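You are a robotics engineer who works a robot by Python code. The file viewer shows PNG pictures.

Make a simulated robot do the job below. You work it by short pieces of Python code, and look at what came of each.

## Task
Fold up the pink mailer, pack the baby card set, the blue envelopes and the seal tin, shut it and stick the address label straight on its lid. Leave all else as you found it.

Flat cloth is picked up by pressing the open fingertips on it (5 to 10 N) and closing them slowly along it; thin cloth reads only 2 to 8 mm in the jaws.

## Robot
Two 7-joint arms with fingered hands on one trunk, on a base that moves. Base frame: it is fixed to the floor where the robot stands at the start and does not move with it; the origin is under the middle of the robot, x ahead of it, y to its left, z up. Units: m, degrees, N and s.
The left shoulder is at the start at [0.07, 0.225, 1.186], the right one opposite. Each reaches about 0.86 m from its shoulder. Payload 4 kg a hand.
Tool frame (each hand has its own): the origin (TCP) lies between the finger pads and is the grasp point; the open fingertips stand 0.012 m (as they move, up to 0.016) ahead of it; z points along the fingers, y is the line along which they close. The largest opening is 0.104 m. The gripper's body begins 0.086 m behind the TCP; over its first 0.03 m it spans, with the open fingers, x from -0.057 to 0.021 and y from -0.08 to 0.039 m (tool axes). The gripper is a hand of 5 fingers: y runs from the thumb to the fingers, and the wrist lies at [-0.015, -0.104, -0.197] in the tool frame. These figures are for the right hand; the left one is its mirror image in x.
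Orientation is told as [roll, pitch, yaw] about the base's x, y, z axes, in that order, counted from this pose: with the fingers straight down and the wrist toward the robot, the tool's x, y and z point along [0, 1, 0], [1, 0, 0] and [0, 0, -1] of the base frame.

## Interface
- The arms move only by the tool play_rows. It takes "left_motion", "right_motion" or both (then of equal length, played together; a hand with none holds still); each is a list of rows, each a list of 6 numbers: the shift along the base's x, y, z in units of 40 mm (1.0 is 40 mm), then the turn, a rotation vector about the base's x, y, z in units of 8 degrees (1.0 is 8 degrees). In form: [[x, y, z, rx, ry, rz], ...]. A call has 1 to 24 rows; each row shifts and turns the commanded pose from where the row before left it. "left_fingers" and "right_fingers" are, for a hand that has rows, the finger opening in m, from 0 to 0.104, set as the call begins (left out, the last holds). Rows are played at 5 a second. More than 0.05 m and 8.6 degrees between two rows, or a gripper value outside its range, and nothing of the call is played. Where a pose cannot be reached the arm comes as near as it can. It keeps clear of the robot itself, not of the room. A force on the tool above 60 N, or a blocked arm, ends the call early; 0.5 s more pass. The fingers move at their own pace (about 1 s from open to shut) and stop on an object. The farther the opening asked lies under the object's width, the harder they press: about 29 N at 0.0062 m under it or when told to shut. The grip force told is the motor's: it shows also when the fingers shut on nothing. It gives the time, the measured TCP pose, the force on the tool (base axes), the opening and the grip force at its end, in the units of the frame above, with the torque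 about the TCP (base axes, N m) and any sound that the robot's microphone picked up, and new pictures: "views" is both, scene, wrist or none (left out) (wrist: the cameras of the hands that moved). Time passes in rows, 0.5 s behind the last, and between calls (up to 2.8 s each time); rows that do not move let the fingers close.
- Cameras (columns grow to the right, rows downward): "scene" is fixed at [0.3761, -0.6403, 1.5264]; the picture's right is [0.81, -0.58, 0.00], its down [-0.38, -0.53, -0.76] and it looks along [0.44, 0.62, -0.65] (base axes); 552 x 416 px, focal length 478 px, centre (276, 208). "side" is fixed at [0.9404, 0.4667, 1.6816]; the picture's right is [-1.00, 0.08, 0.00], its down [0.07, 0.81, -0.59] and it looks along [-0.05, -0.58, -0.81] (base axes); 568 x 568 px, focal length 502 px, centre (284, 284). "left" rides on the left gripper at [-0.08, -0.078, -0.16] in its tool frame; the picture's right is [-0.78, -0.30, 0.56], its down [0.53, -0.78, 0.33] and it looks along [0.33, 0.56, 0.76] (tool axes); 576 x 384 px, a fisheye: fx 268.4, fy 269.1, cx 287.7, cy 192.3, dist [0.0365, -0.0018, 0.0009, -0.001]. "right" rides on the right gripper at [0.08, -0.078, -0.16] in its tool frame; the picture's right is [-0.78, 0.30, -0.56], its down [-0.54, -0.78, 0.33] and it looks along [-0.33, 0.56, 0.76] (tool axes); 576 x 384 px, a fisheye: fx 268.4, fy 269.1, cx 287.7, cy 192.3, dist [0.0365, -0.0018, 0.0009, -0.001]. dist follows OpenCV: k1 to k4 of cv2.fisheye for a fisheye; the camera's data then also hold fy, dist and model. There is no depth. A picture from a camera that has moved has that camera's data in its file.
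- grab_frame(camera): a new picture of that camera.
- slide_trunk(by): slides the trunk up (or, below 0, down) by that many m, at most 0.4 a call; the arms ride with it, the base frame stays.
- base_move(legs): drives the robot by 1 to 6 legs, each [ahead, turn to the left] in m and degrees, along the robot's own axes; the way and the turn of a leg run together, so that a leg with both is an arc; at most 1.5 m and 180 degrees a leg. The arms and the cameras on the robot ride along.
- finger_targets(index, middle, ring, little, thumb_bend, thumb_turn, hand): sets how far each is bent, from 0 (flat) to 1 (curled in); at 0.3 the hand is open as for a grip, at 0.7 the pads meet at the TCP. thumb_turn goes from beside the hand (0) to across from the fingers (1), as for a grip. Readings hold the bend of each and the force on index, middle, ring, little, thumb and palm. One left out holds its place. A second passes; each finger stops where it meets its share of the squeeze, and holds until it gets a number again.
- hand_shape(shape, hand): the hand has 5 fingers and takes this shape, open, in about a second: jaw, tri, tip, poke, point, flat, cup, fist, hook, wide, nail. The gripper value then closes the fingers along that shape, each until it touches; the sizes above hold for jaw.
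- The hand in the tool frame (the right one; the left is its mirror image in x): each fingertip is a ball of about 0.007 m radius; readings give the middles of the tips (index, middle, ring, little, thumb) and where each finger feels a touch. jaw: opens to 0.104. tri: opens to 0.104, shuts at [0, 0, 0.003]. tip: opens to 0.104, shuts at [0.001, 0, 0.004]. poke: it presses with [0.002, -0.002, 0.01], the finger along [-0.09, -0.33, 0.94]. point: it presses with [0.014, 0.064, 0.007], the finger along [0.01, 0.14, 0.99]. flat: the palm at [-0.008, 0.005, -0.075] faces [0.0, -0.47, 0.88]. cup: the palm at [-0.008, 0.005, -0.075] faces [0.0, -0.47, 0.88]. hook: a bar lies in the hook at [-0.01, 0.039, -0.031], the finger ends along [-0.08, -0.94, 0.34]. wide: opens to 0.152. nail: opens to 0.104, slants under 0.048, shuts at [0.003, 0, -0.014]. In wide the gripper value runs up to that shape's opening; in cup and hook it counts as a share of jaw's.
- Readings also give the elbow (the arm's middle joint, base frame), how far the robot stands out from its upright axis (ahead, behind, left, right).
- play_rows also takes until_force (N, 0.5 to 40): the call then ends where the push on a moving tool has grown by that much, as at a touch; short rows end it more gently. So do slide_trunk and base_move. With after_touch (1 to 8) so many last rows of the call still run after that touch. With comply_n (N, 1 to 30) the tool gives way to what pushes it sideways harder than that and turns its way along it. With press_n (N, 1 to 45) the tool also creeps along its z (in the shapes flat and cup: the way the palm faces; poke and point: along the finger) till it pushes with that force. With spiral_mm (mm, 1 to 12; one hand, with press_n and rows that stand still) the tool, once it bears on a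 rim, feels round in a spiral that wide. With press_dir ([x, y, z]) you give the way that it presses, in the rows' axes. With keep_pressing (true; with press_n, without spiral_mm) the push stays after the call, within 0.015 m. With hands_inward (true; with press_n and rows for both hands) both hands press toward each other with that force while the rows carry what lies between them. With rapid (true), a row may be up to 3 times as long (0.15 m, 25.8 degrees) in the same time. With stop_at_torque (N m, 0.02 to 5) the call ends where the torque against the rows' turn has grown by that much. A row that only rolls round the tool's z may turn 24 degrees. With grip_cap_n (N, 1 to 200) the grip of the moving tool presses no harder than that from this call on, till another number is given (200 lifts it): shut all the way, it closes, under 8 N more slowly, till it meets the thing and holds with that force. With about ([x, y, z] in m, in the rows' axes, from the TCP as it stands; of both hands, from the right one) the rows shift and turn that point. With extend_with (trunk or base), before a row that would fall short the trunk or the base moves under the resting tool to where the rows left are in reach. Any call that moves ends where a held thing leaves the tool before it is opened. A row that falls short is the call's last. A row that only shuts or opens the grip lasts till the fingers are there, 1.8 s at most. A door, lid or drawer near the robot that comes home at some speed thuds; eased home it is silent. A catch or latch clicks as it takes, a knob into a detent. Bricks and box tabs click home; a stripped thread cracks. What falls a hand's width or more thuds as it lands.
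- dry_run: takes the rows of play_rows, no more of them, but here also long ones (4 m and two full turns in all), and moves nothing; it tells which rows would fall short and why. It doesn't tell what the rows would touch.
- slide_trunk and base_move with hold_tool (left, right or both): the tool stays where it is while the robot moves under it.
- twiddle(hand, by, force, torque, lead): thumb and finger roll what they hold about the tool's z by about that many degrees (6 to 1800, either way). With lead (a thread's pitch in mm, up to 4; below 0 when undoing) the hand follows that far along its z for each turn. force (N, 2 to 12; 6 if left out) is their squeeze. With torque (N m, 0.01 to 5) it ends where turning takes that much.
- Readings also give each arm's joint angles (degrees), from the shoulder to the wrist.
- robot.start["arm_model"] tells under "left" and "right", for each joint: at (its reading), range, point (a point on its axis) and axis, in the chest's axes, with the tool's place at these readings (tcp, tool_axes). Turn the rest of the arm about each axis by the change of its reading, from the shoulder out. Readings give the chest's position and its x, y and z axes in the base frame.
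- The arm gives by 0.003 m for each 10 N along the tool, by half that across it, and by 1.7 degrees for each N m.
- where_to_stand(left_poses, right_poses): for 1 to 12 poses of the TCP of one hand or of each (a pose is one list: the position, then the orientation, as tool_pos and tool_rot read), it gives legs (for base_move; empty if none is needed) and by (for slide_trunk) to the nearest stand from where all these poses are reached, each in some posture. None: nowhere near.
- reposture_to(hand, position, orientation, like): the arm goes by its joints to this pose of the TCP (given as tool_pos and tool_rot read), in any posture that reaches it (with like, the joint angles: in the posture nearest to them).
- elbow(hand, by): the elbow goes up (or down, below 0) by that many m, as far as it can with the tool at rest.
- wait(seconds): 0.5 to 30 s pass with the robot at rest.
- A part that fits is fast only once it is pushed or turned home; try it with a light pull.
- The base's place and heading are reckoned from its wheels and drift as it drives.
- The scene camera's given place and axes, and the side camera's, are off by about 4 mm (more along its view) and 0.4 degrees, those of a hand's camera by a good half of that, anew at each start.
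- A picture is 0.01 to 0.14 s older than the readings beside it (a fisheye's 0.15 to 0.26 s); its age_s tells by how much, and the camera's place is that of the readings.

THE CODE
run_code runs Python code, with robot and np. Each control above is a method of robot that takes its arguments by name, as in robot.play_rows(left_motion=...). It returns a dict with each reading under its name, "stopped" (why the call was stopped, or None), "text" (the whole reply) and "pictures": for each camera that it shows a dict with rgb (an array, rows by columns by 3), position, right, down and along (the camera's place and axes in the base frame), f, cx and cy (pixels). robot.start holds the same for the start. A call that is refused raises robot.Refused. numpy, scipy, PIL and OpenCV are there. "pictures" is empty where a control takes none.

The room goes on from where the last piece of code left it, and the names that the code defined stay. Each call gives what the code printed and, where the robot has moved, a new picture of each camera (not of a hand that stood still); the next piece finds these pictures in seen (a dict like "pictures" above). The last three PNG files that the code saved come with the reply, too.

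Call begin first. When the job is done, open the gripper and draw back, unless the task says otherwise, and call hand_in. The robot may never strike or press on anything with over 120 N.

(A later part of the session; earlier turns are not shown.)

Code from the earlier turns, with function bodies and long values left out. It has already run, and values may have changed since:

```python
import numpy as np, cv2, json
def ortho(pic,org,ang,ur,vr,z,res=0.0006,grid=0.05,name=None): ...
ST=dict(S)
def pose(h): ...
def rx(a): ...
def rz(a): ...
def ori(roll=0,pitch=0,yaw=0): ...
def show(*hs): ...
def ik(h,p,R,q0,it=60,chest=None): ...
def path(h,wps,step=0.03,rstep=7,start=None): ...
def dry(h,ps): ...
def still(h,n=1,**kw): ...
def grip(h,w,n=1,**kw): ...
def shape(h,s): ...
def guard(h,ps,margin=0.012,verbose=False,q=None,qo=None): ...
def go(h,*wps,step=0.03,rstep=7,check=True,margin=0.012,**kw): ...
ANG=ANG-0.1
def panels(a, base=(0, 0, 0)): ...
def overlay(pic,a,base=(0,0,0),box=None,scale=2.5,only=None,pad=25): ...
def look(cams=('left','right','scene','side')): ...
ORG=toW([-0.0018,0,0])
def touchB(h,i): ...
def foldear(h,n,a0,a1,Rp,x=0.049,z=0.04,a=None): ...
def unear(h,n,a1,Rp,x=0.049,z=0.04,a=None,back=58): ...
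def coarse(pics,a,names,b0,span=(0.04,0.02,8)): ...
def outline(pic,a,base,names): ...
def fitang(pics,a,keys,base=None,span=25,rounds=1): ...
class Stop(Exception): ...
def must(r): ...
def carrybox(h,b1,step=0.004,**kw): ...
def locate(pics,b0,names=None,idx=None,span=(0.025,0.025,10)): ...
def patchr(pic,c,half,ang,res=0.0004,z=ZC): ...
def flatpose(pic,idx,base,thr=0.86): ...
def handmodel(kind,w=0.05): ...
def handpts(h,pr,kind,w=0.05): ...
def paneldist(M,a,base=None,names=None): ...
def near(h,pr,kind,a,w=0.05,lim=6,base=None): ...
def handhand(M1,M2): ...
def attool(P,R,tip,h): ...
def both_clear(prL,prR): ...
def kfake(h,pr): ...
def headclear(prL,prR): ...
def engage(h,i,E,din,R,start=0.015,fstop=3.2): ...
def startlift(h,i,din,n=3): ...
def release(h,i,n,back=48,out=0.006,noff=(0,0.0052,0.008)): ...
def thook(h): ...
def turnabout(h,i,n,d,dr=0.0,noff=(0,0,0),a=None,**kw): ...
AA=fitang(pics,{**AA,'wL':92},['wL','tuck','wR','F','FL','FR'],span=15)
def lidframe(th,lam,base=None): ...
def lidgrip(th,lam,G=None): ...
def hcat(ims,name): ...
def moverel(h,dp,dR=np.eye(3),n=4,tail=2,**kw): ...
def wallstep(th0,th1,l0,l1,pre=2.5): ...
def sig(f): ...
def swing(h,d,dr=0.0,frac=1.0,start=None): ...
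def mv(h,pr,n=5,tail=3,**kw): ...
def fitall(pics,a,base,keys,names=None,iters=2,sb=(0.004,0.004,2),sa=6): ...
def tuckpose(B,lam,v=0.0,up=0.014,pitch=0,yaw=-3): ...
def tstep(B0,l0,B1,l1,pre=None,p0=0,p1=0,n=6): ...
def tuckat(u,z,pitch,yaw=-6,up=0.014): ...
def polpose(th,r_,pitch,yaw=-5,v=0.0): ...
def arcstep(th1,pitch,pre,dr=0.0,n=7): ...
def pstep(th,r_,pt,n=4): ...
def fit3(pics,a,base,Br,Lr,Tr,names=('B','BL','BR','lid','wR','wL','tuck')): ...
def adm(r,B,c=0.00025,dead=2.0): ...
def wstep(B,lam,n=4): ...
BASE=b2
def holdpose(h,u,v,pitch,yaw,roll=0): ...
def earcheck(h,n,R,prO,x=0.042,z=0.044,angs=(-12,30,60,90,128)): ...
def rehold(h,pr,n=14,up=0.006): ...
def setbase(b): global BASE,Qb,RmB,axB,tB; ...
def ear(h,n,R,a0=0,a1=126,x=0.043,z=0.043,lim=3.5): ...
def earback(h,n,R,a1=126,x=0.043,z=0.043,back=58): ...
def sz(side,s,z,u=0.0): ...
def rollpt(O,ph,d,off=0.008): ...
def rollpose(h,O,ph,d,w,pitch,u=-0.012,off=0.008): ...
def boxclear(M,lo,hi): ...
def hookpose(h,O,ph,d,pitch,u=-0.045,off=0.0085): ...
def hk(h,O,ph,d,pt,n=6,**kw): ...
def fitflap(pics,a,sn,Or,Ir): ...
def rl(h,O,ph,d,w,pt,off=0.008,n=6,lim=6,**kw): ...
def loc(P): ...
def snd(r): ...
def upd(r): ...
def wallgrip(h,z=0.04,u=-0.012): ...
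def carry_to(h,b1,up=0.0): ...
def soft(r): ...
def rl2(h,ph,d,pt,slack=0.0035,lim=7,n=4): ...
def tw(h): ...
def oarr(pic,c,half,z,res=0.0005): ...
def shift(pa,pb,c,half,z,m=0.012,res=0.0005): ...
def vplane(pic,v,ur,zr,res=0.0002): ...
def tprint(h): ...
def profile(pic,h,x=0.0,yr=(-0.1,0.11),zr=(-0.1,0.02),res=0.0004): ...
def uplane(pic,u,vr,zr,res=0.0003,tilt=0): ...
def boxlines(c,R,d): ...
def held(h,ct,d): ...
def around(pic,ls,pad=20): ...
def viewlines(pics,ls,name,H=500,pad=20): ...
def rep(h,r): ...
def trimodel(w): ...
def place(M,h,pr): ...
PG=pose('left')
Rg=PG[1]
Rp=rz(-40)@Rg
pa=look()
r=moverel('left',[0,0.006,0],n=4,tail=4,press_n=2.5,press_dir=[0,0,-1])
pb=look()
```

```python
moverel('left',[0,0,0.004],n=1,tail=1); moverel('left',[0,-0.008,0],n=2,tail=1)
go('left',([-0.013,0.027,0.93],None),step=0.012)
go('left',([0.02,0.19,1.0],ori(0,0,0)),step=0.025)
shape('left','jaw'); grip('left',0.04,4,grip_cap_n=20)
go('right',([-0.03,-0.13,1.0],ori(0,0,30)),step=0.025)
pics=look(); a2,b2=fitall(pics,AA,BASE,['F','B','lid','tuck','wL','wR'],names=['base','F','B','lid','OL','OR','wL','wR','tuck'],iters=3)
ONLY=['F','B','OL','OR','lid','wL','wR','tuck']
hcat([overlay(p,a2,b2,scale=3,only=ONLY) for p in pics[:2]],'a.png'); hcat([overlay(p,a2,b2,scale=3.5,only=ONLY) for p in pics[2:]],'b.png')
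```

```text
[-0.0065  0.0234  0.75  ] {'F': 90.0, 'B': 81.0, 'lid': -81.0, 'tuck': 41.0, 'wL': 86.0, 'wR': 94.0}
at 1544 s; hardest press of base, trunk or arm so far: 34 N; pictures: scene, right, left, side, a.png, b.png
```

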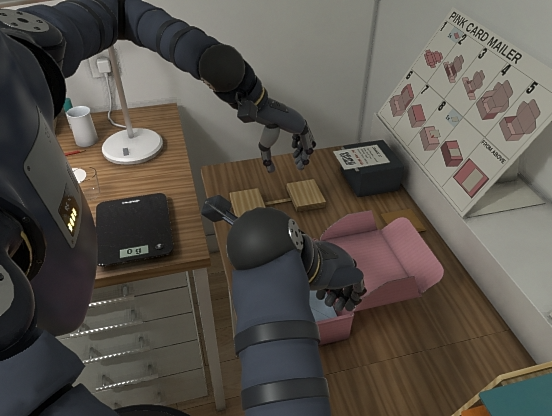

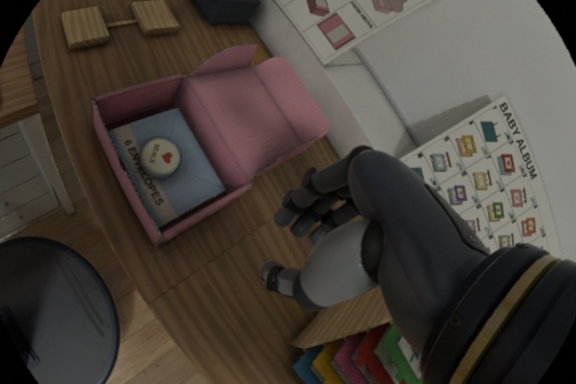

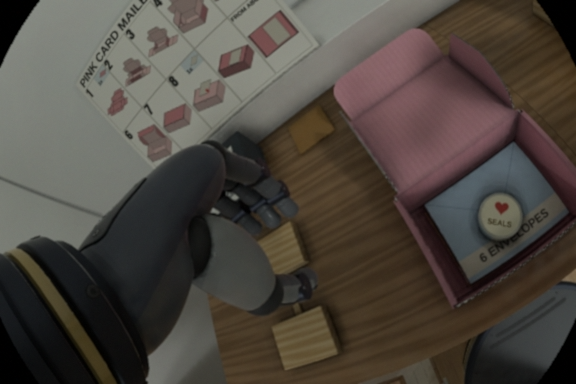

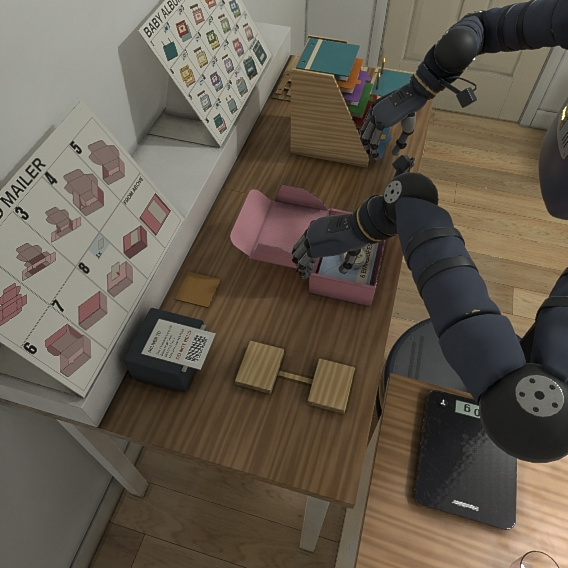

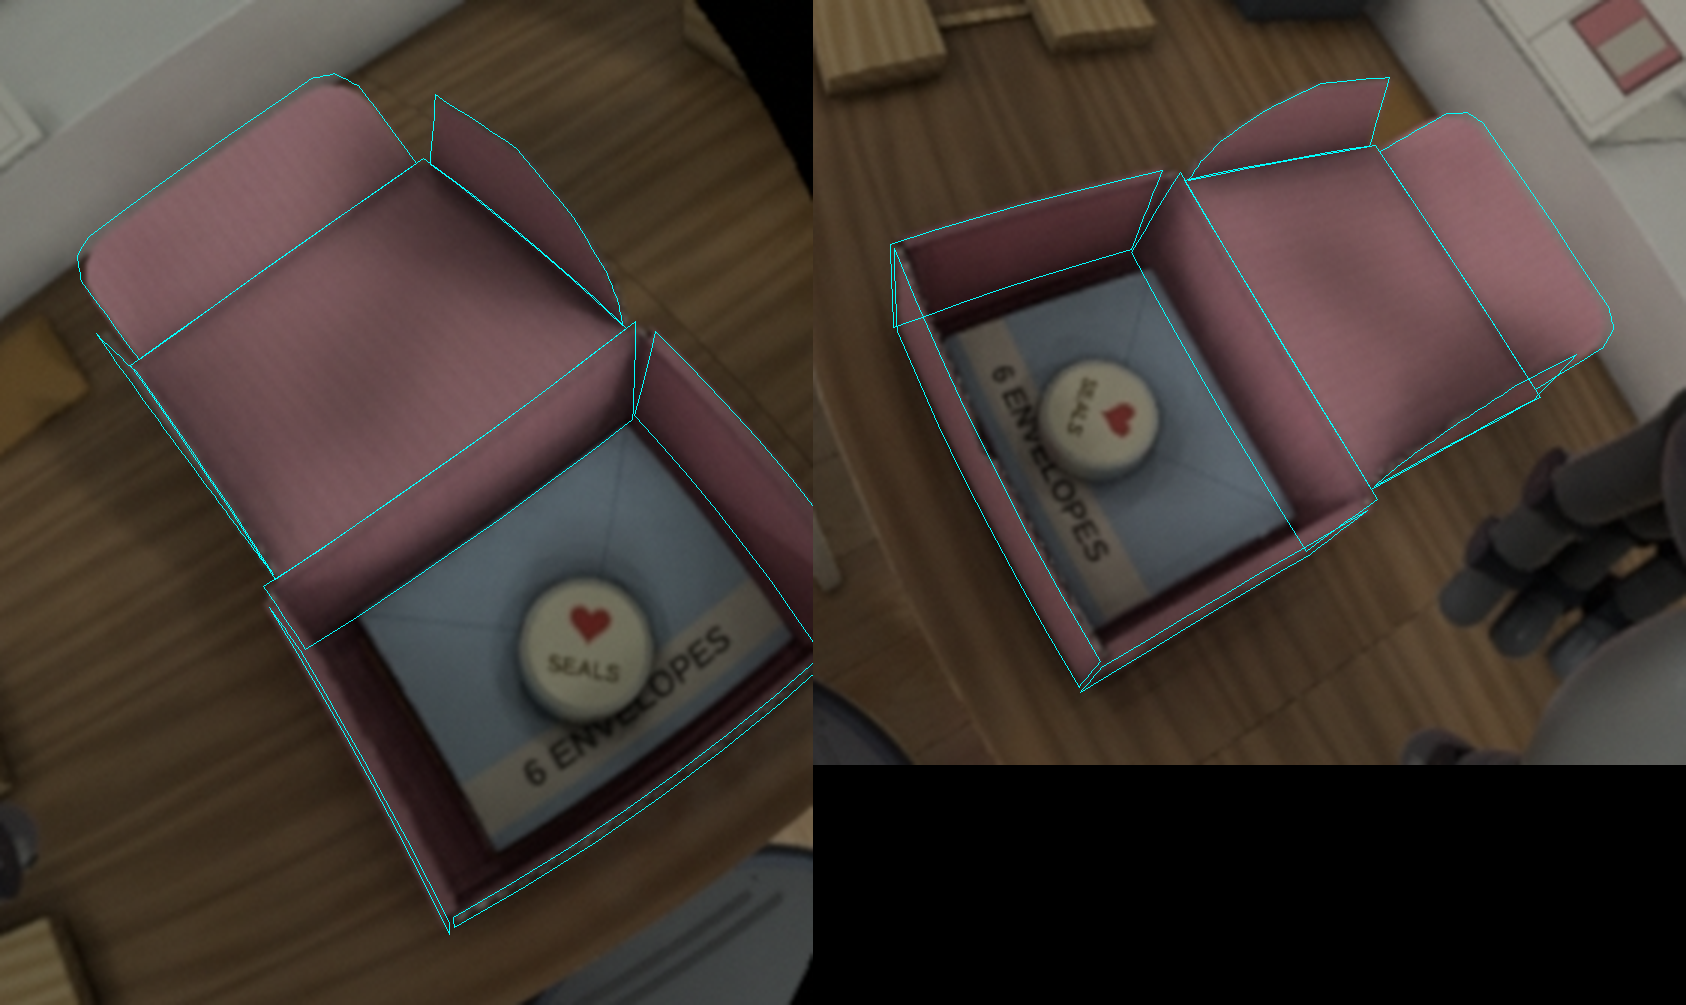

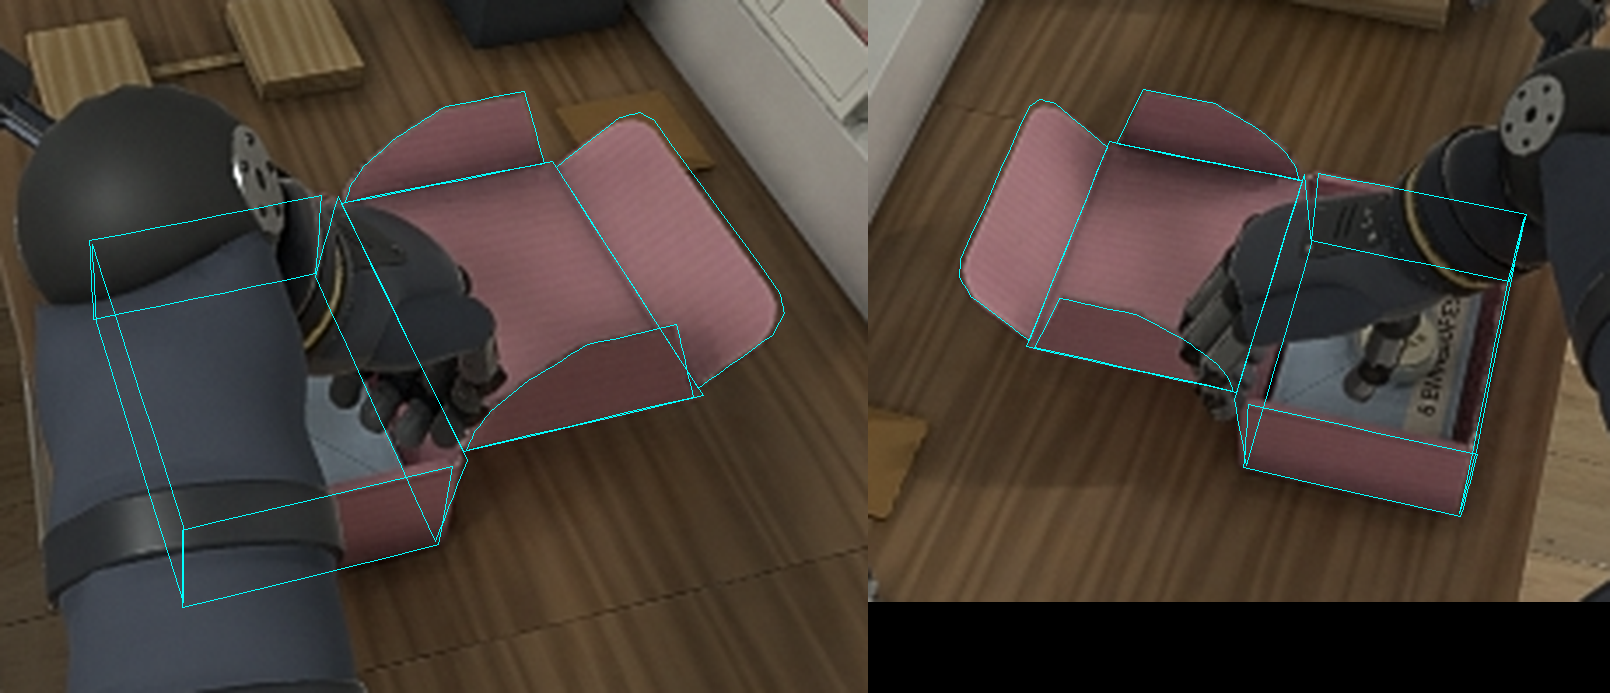

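```python
AA.update(a2); setbase(b2)
def wingpose(ang,delta=0,s=0.033,dist=0.080):
    (Rm,t),_=panels({**AA,'wL':ang},BASE)['wL']
    z=-Rm[:,0]; y=Rm[:,2]; R=np.stack([np.cross(y,z),y,z],1)@rx(-delta)
    return (t+Rm@np.array([s,-dist,0])-R[:,2]*0.004,R)
for ang,dl in((86,0),(110,5),(132,8),(140,8)):
    pr=wingpose(ang,dl); q,e,k=ik('left',*pr,ST['left_joint angles'],300)
    print(ang,np.round(pr[0],3),np.round(pr[1][:,2],2),round(e,4),np.round(q).astype(int),paneldist(place(trimodel(0.004),'left',pr),{**AA,'wL':ang},names=['lid','tuck','B']))
go('right',([-0.07,-0.19,0.97],ori(0,0,45)),step=0.025)
shape('left','tri'); grip('left',0.03,4,grip_cap_n=20)
p0=wingpose(86); go('left',(p0[0]+[0,0,0.09],p0[1]),(p0[0]+[0,0,0.04],p0[1]),step=0.02); 
ps=path('left',[wingpose(86),wingpose(110,5),wingpose(135,8)],0.01,4); print(guard('left',ps,verbose=True),dry('left',ps))
pics=look(); hcat([overlay(p,AA,BASE,scale=3,only=ONLY) for p in pics[:2]],'a.png')
```

```text
86 [0.148 0.115 0.901] [ 0.   -0.07 -1.  ] 0.0 [ 66  38 -79  68 114 -63 -74] {'B': (np.float64(72.7), 'I3.0'), 'lid': (np.float64(25.0), 'I3.0'), 'tuck': (np.float64(41.4), 'M3.0')}
110 [0.148 0.101 0.899] [-0.    0.26 -0.97] 0.0 [ 72  31 -86  71  95 -67 -54] {'B': (np.float64(70.9), 'I3.0'), 'lid': (np.float64(20.2), 'I3.0'), 'tuck': (np.float64(38.3), 'M3.0')}
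132 [0.148 0.089 0.892] [-0.01  0.56 -0.83] 0.0001 [ 75  20 -91  66  82 -77 -43] {'B': (np.float64(68.0), 'I3.0'), 'lid': (np.float64(10.4), 'M2.0'), 'tuck': (np.float64(32.4), 'M2.0')}
140 [0.148 0.085 0.888] [-0.01  0.67 -0.74] 0.0 [ 75  15 -93  62  77 -81 -40] {'B': (np.float64(66.9), 'I2.0'), 'lid': (np.float64(3.5), 'M2.0'), 'tuck': (np.float64(28.0), 'R1.0')}
clearance 0.122 ('palm', 'table', 15) of 16 err 0.0001 q [ 78  18 -98  65  84 -75 -41] elb [-0.05  0.26  1.19]
True every row is in reach
left fingertips at the last pose, as now bent (base frame): [[0.886, -0.221, 0.875], [0.903, -0.228, 0.875], [0.913, -0.246, 0.939], [0.922, -0.253, 0.946], [0.907, -0.192, 0.903]]
at 1553 s; hardest press of base, trunk or arm so far: 34 N; pictures: scene, right, left, side, a.png
```

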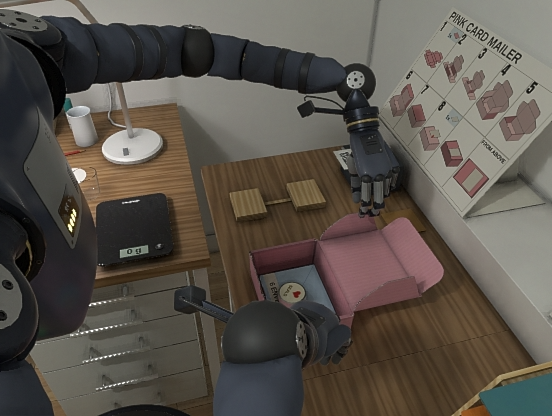

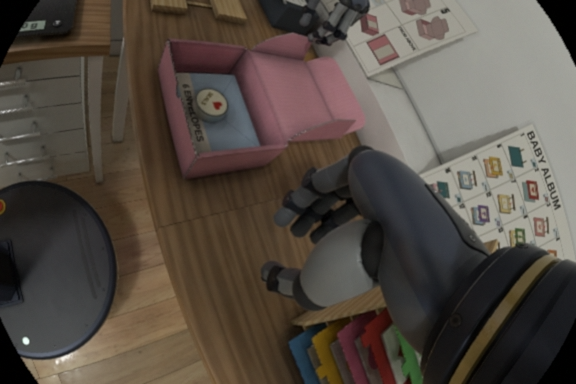

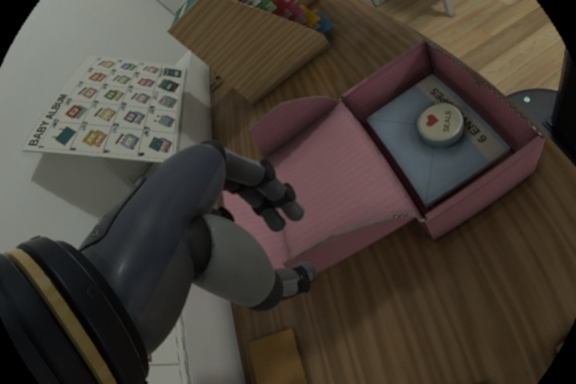

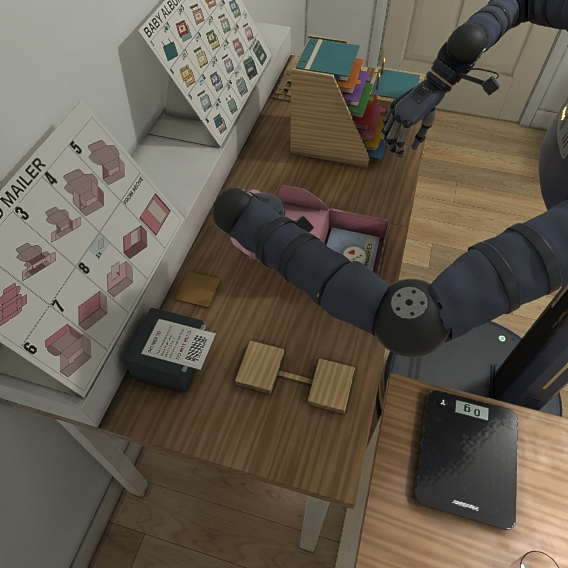

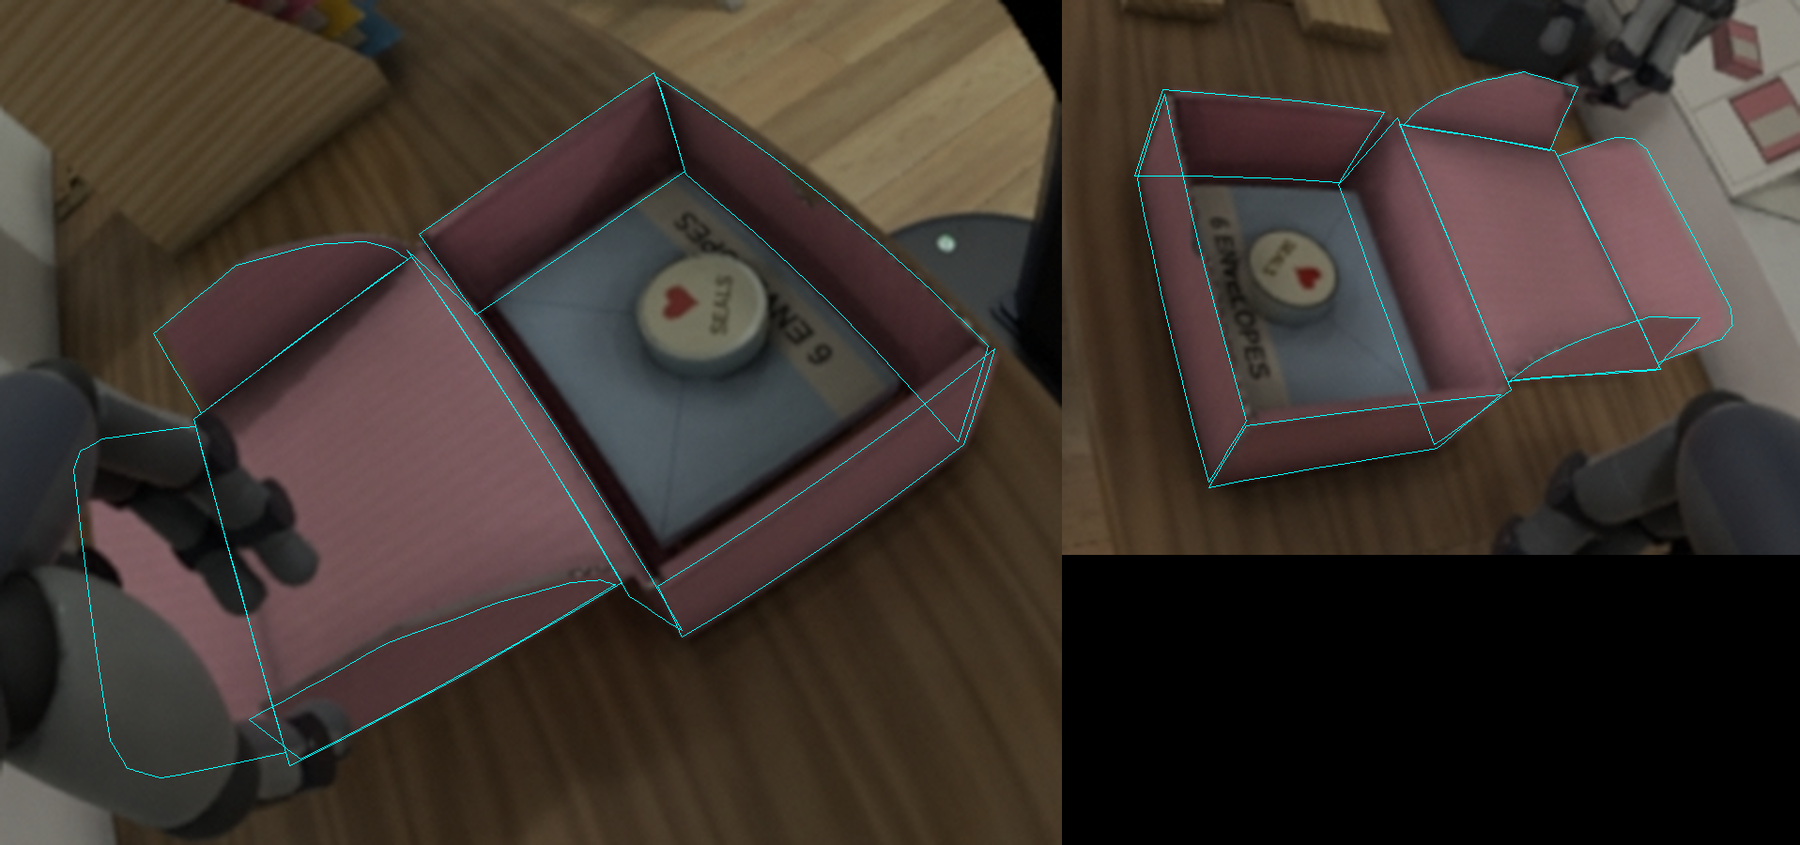

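```python
p0=wingpose(87,0,s=0.036); r=go('left',p0,step=0.008,until_force=2); r=still('left',2)
r=grip('left',0.0,8,grip_cap_n=22); rep('left',r); tprint('left')
for ang,dl in((100,-2),(112,-3),(122,-4),(131,-4)):
    r=soft(mv('left',wingpose(ang,dl,s=0.036),n=4,tail=4)); print(ang,end=' '); rep('left',r)
pics=look(); a3,b3=fitall(pics,{**AA,'wL':128},BASE,['lid','wL'],names=['base','F','B','lid','OL','OR','wL','wR','tuck'],iters=2,sb=(0.006,0.006,4),sa=10)
hcat([overlay(p,a3,b3,scale=3,only=ONLY) for p in pics[:2]],'a.png'); hcat([overlay(p,a3,b3,scale=3.5,only=ONLY) for p in pics[2:]],'b.png')
```

```text
[0.1502 0.1146 0.9044] F [ 0.3 -0.   0.1] M [-0.01  0.01  0.03] [11.1, 9.8, 0.0, 0.0, 20.9, 0.0]
ff [11.1, 9.8, 0.0, 0.0, 20.9, 0.0] w 0.0 tips [[0.1396, 0.1101, 0.9022], [0.1563, 0.1096, 0.9015], [0.1753, 0.1233, 0.9689], [0.1475, 0.1203, 0.9018]]
touch [[0.1387, 0.1138, 0.901], [0.1561, 0.1137, 0.9012], None, [0.1481, 0.1153, 0.9021]]
100 [0.147  0.1062 0.9025] F [-0.2 -0.1 -0.2] M [ 0.01 -0.04  0.  ] [11.0, 10.0, 0.0, 0.0, 20.9, 0.0]
112 [0.1479 0.0971 0.9017] F [0.2 0.1 0. ] M [-0.03 -0.02  0.03] [10.7, 10.3, 0.0, 0.0, 20.9, 0.0]
122 [0.1471 0.0924 0.8973] F [0.3 0.1 0.2] M [-0.   -0.02 -0.02] [10.8, 10.0, 0.0, 0.1, 20.7, 0.1]
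131 [0.1491 0.0856 0.8952] F [ 0.2 -0.  -0.1] M [-0.05 -0.   -0.05] [9.7, 10.5, 0.1, 0.1, 20.2, 0.0]
[-0.0072  0.0234  0.25  ] {'lid': -81.0, 'wL': 134.0}
at 1566 s; hardest press of base, trunk or arm so far: 34 N; pictures: scene, left, side, a.png, b.png
```

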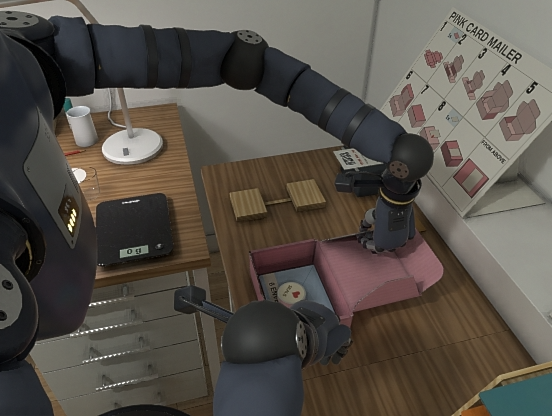

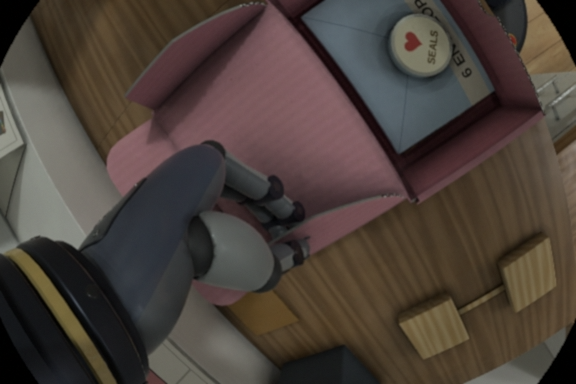

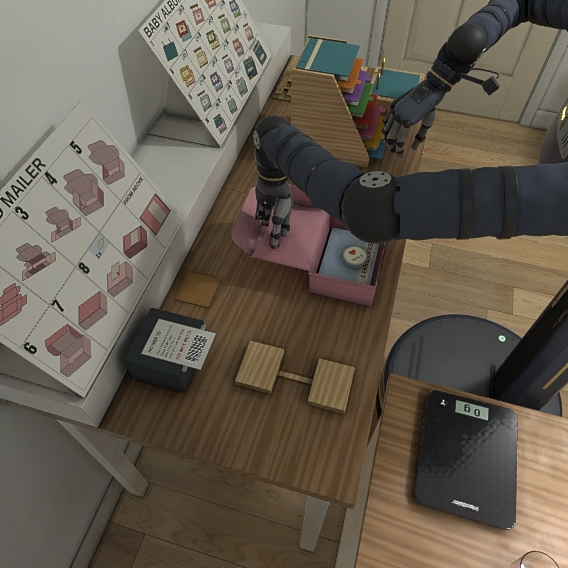

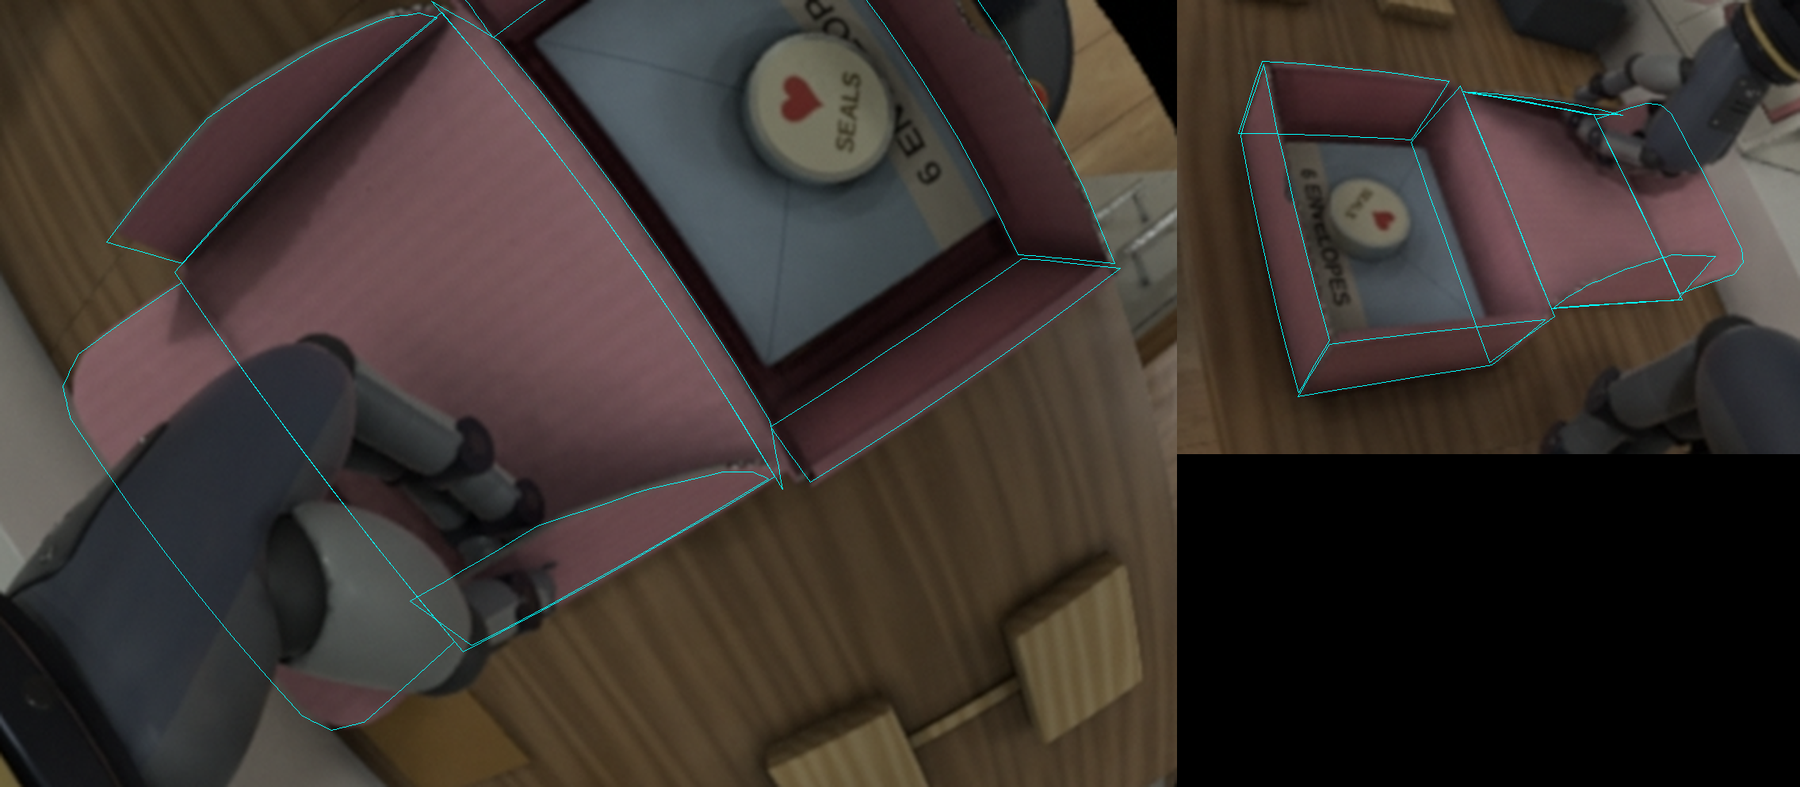

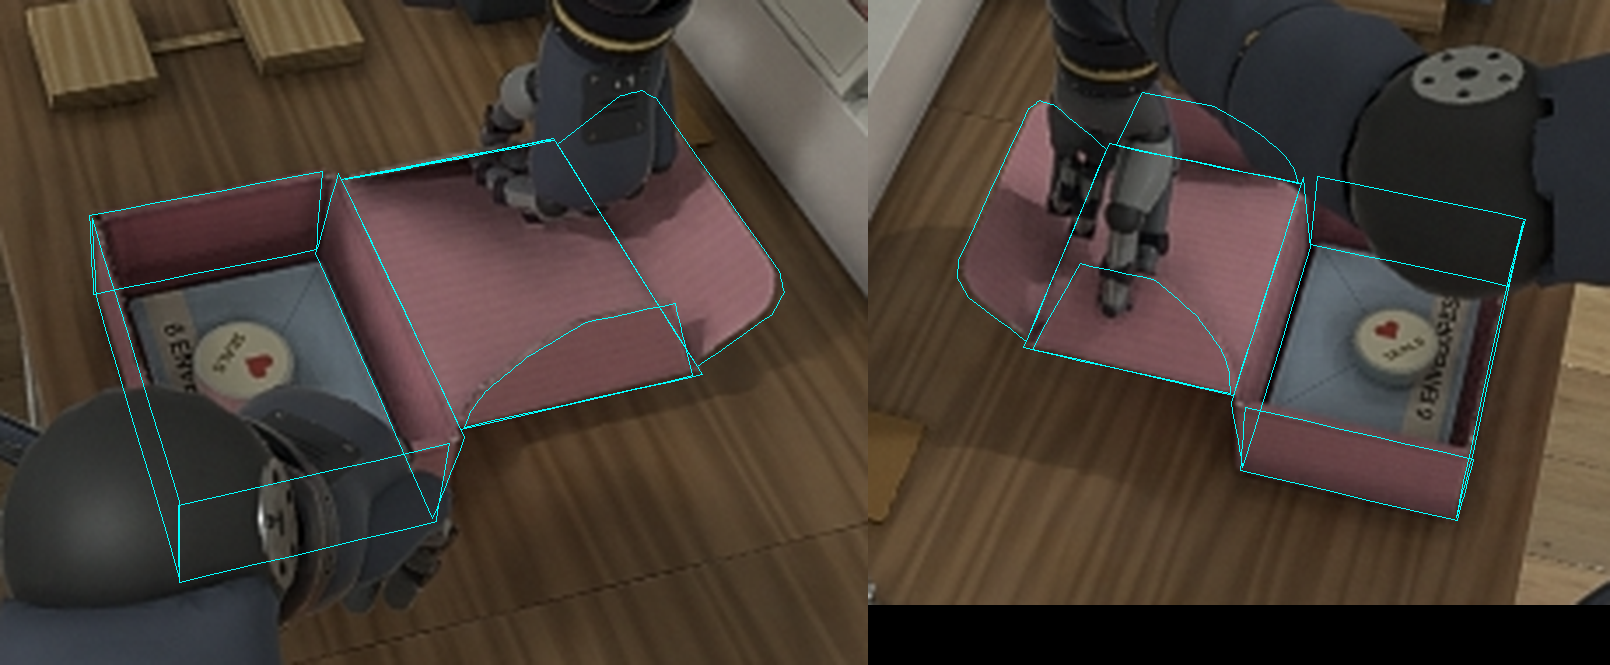

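```python
for ang,dl in((118,-2),(106,0),(96,0)):
    r=soft(mv('left',wingpose(ang,dl,s=0.036),n=4,tail=2))
grip('left',0.03,5); p,R=pose('left'); go('left',(p-R[:,2]*0.05,None),step=0.012)
pics=look(); a3,b3=fitall(pics,{**AA,'wL':96},BASE,['lid','wL','wR'],names=['base','F','B','lid','OL','OR','wL','wR','tuck'],iters=2,sa=10)
hcat([overlay(p,a3,b3,scale=3,only=ONLY) for p in pics[:2]],'a.png'); hcat([overlay(p,a3,b3,scale=3.5,only=ONLY) for p in pics[2:]],'b.png')
```

```text
[-0.0045  0.0234  2.    ] {'lid': -79.0, 'wL': 103.0, 'wR': 93.0}
at 1574 s; hardest press of base, trunk or arm so far: 34 N; pictures: scene, left, side, a.png, b.png
```

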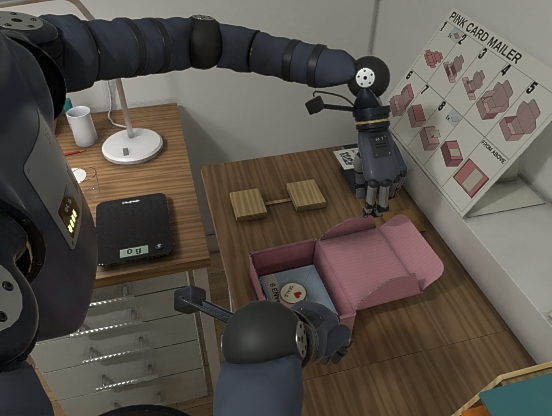

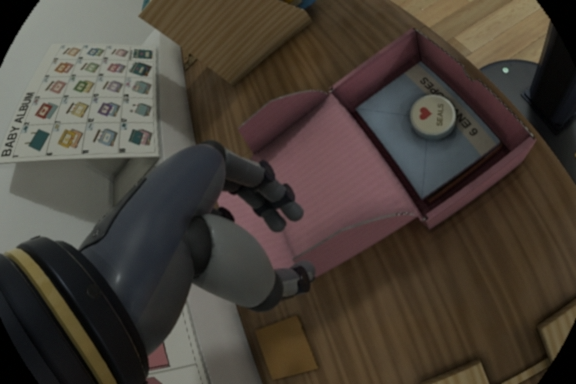

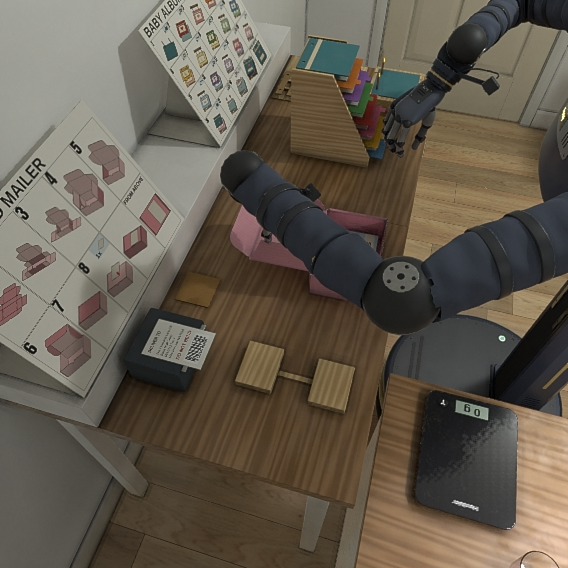

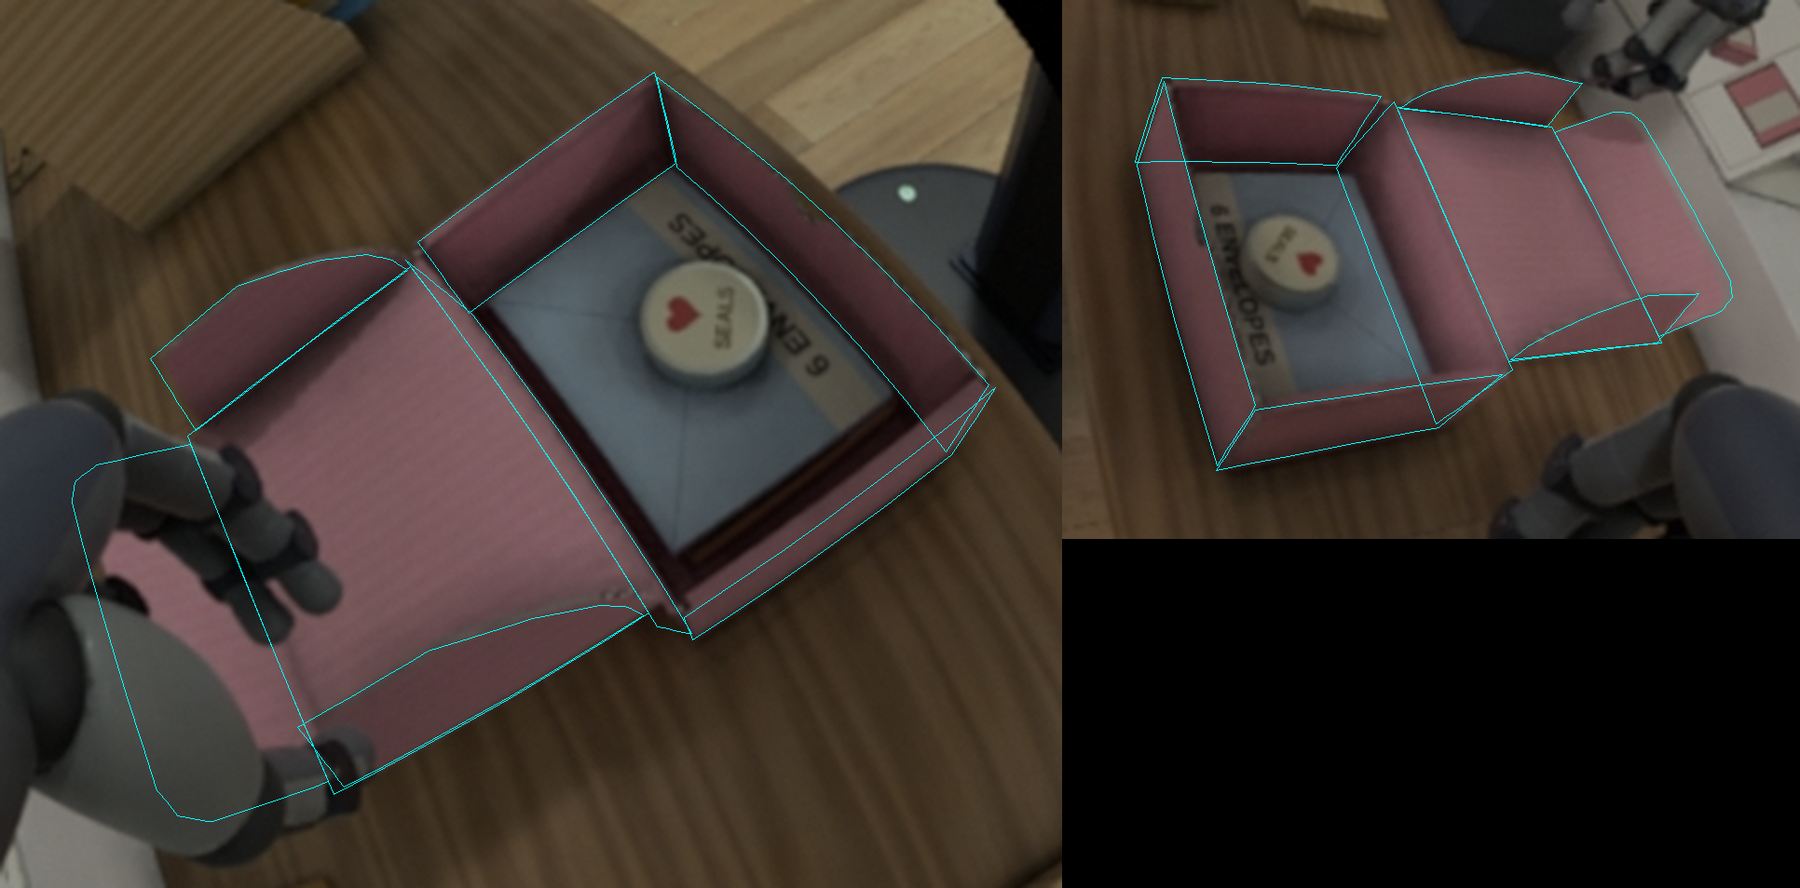

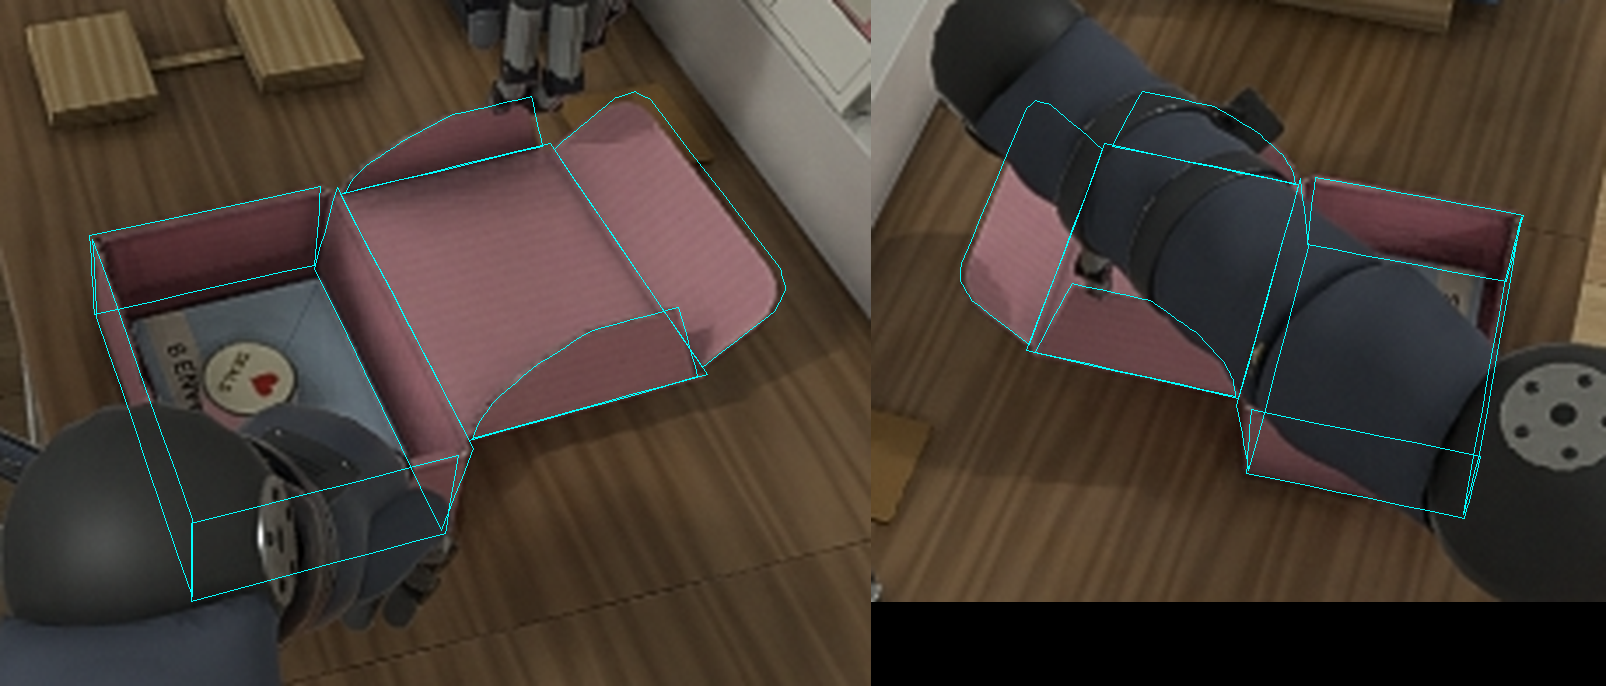

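```python
AA.update(a3); setbase(b3)
p0=wingpose(103,0,s=0.036); go('left',(p0[0]-p0[1][:,2]*0.04,p0[1]),p0,step=0.008); still('left',2)
r=grip('left',0.0,8,grip_cap_n=22); rep('left',r)
for ang,dl in((91,2),(80,2),(93,0)):
    r=soft(mv('left',wingpose(ang,dl,s=0.036),n=4,tail=3)); print(ang,end=' '); rep('left',r)
grip('left',0.03,5); p,R=pose('left'); go('left',(p-R[:,2]*0.05,None),step=0.012)
go('left',([0.03,0.19,1.0],ori(0,0,0)),step=0.025)
NM=['base','F','B','lid','OL','OR','wL','wR','tuck']
pics=look(); a3,b3=fitall(pics,{**AA,'wL':96},BASE,['B','lid','tuck','wL','wR'],names=NM,iters=3,sa=8)
hcat([overlay(p,a3,b3,scale=3,only=ONLY) for p in pics[:2]],'a.png'); hcat([overlay(p,a3,b3,scale=3.5,only=ONLY) for p in pics[2:]],'b.png')
```

```text
[0.1471 0.1069 0.9059] F [-0.2 -0.   0.1] M [-0.02  0.01 -0.02] [10.3, 10.2, 0.0, 0.0, 20.3, 0.1]
91 [0.1447 0.1159 0.9063] F [-0.2  0.   0.1] M [-0.02  0.05 -0.07] [10.0, 10.0, 0.0, 0.0, 20.0, 0.0]
80 [0.1471 0.1242 0.9069] F [-0.1 -0.1 -0.3] M [ 0.04 -0.04 -0.03] [9.8, 10.1, 0.1, 0.0, 20.1, 0.0]
93 [0.1465 0.1128 0.9066] F [-0.1 -0.2  0.2] M [-0.02 -0.02  0.03] [11.1, 9.5, 0.0, 0.0, 20.6, 0.1]
[-0.0045  0.0249  2.    ] {'B': 81.0, 'lid': -79.0, 'tuck': 44.0, 'wL': 92.0, 'wR': 94.0}
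at 1592 s; hardest press of base, trunk or arm so far: 34 N; pictures: scene, left, side, a.png, b.png
```

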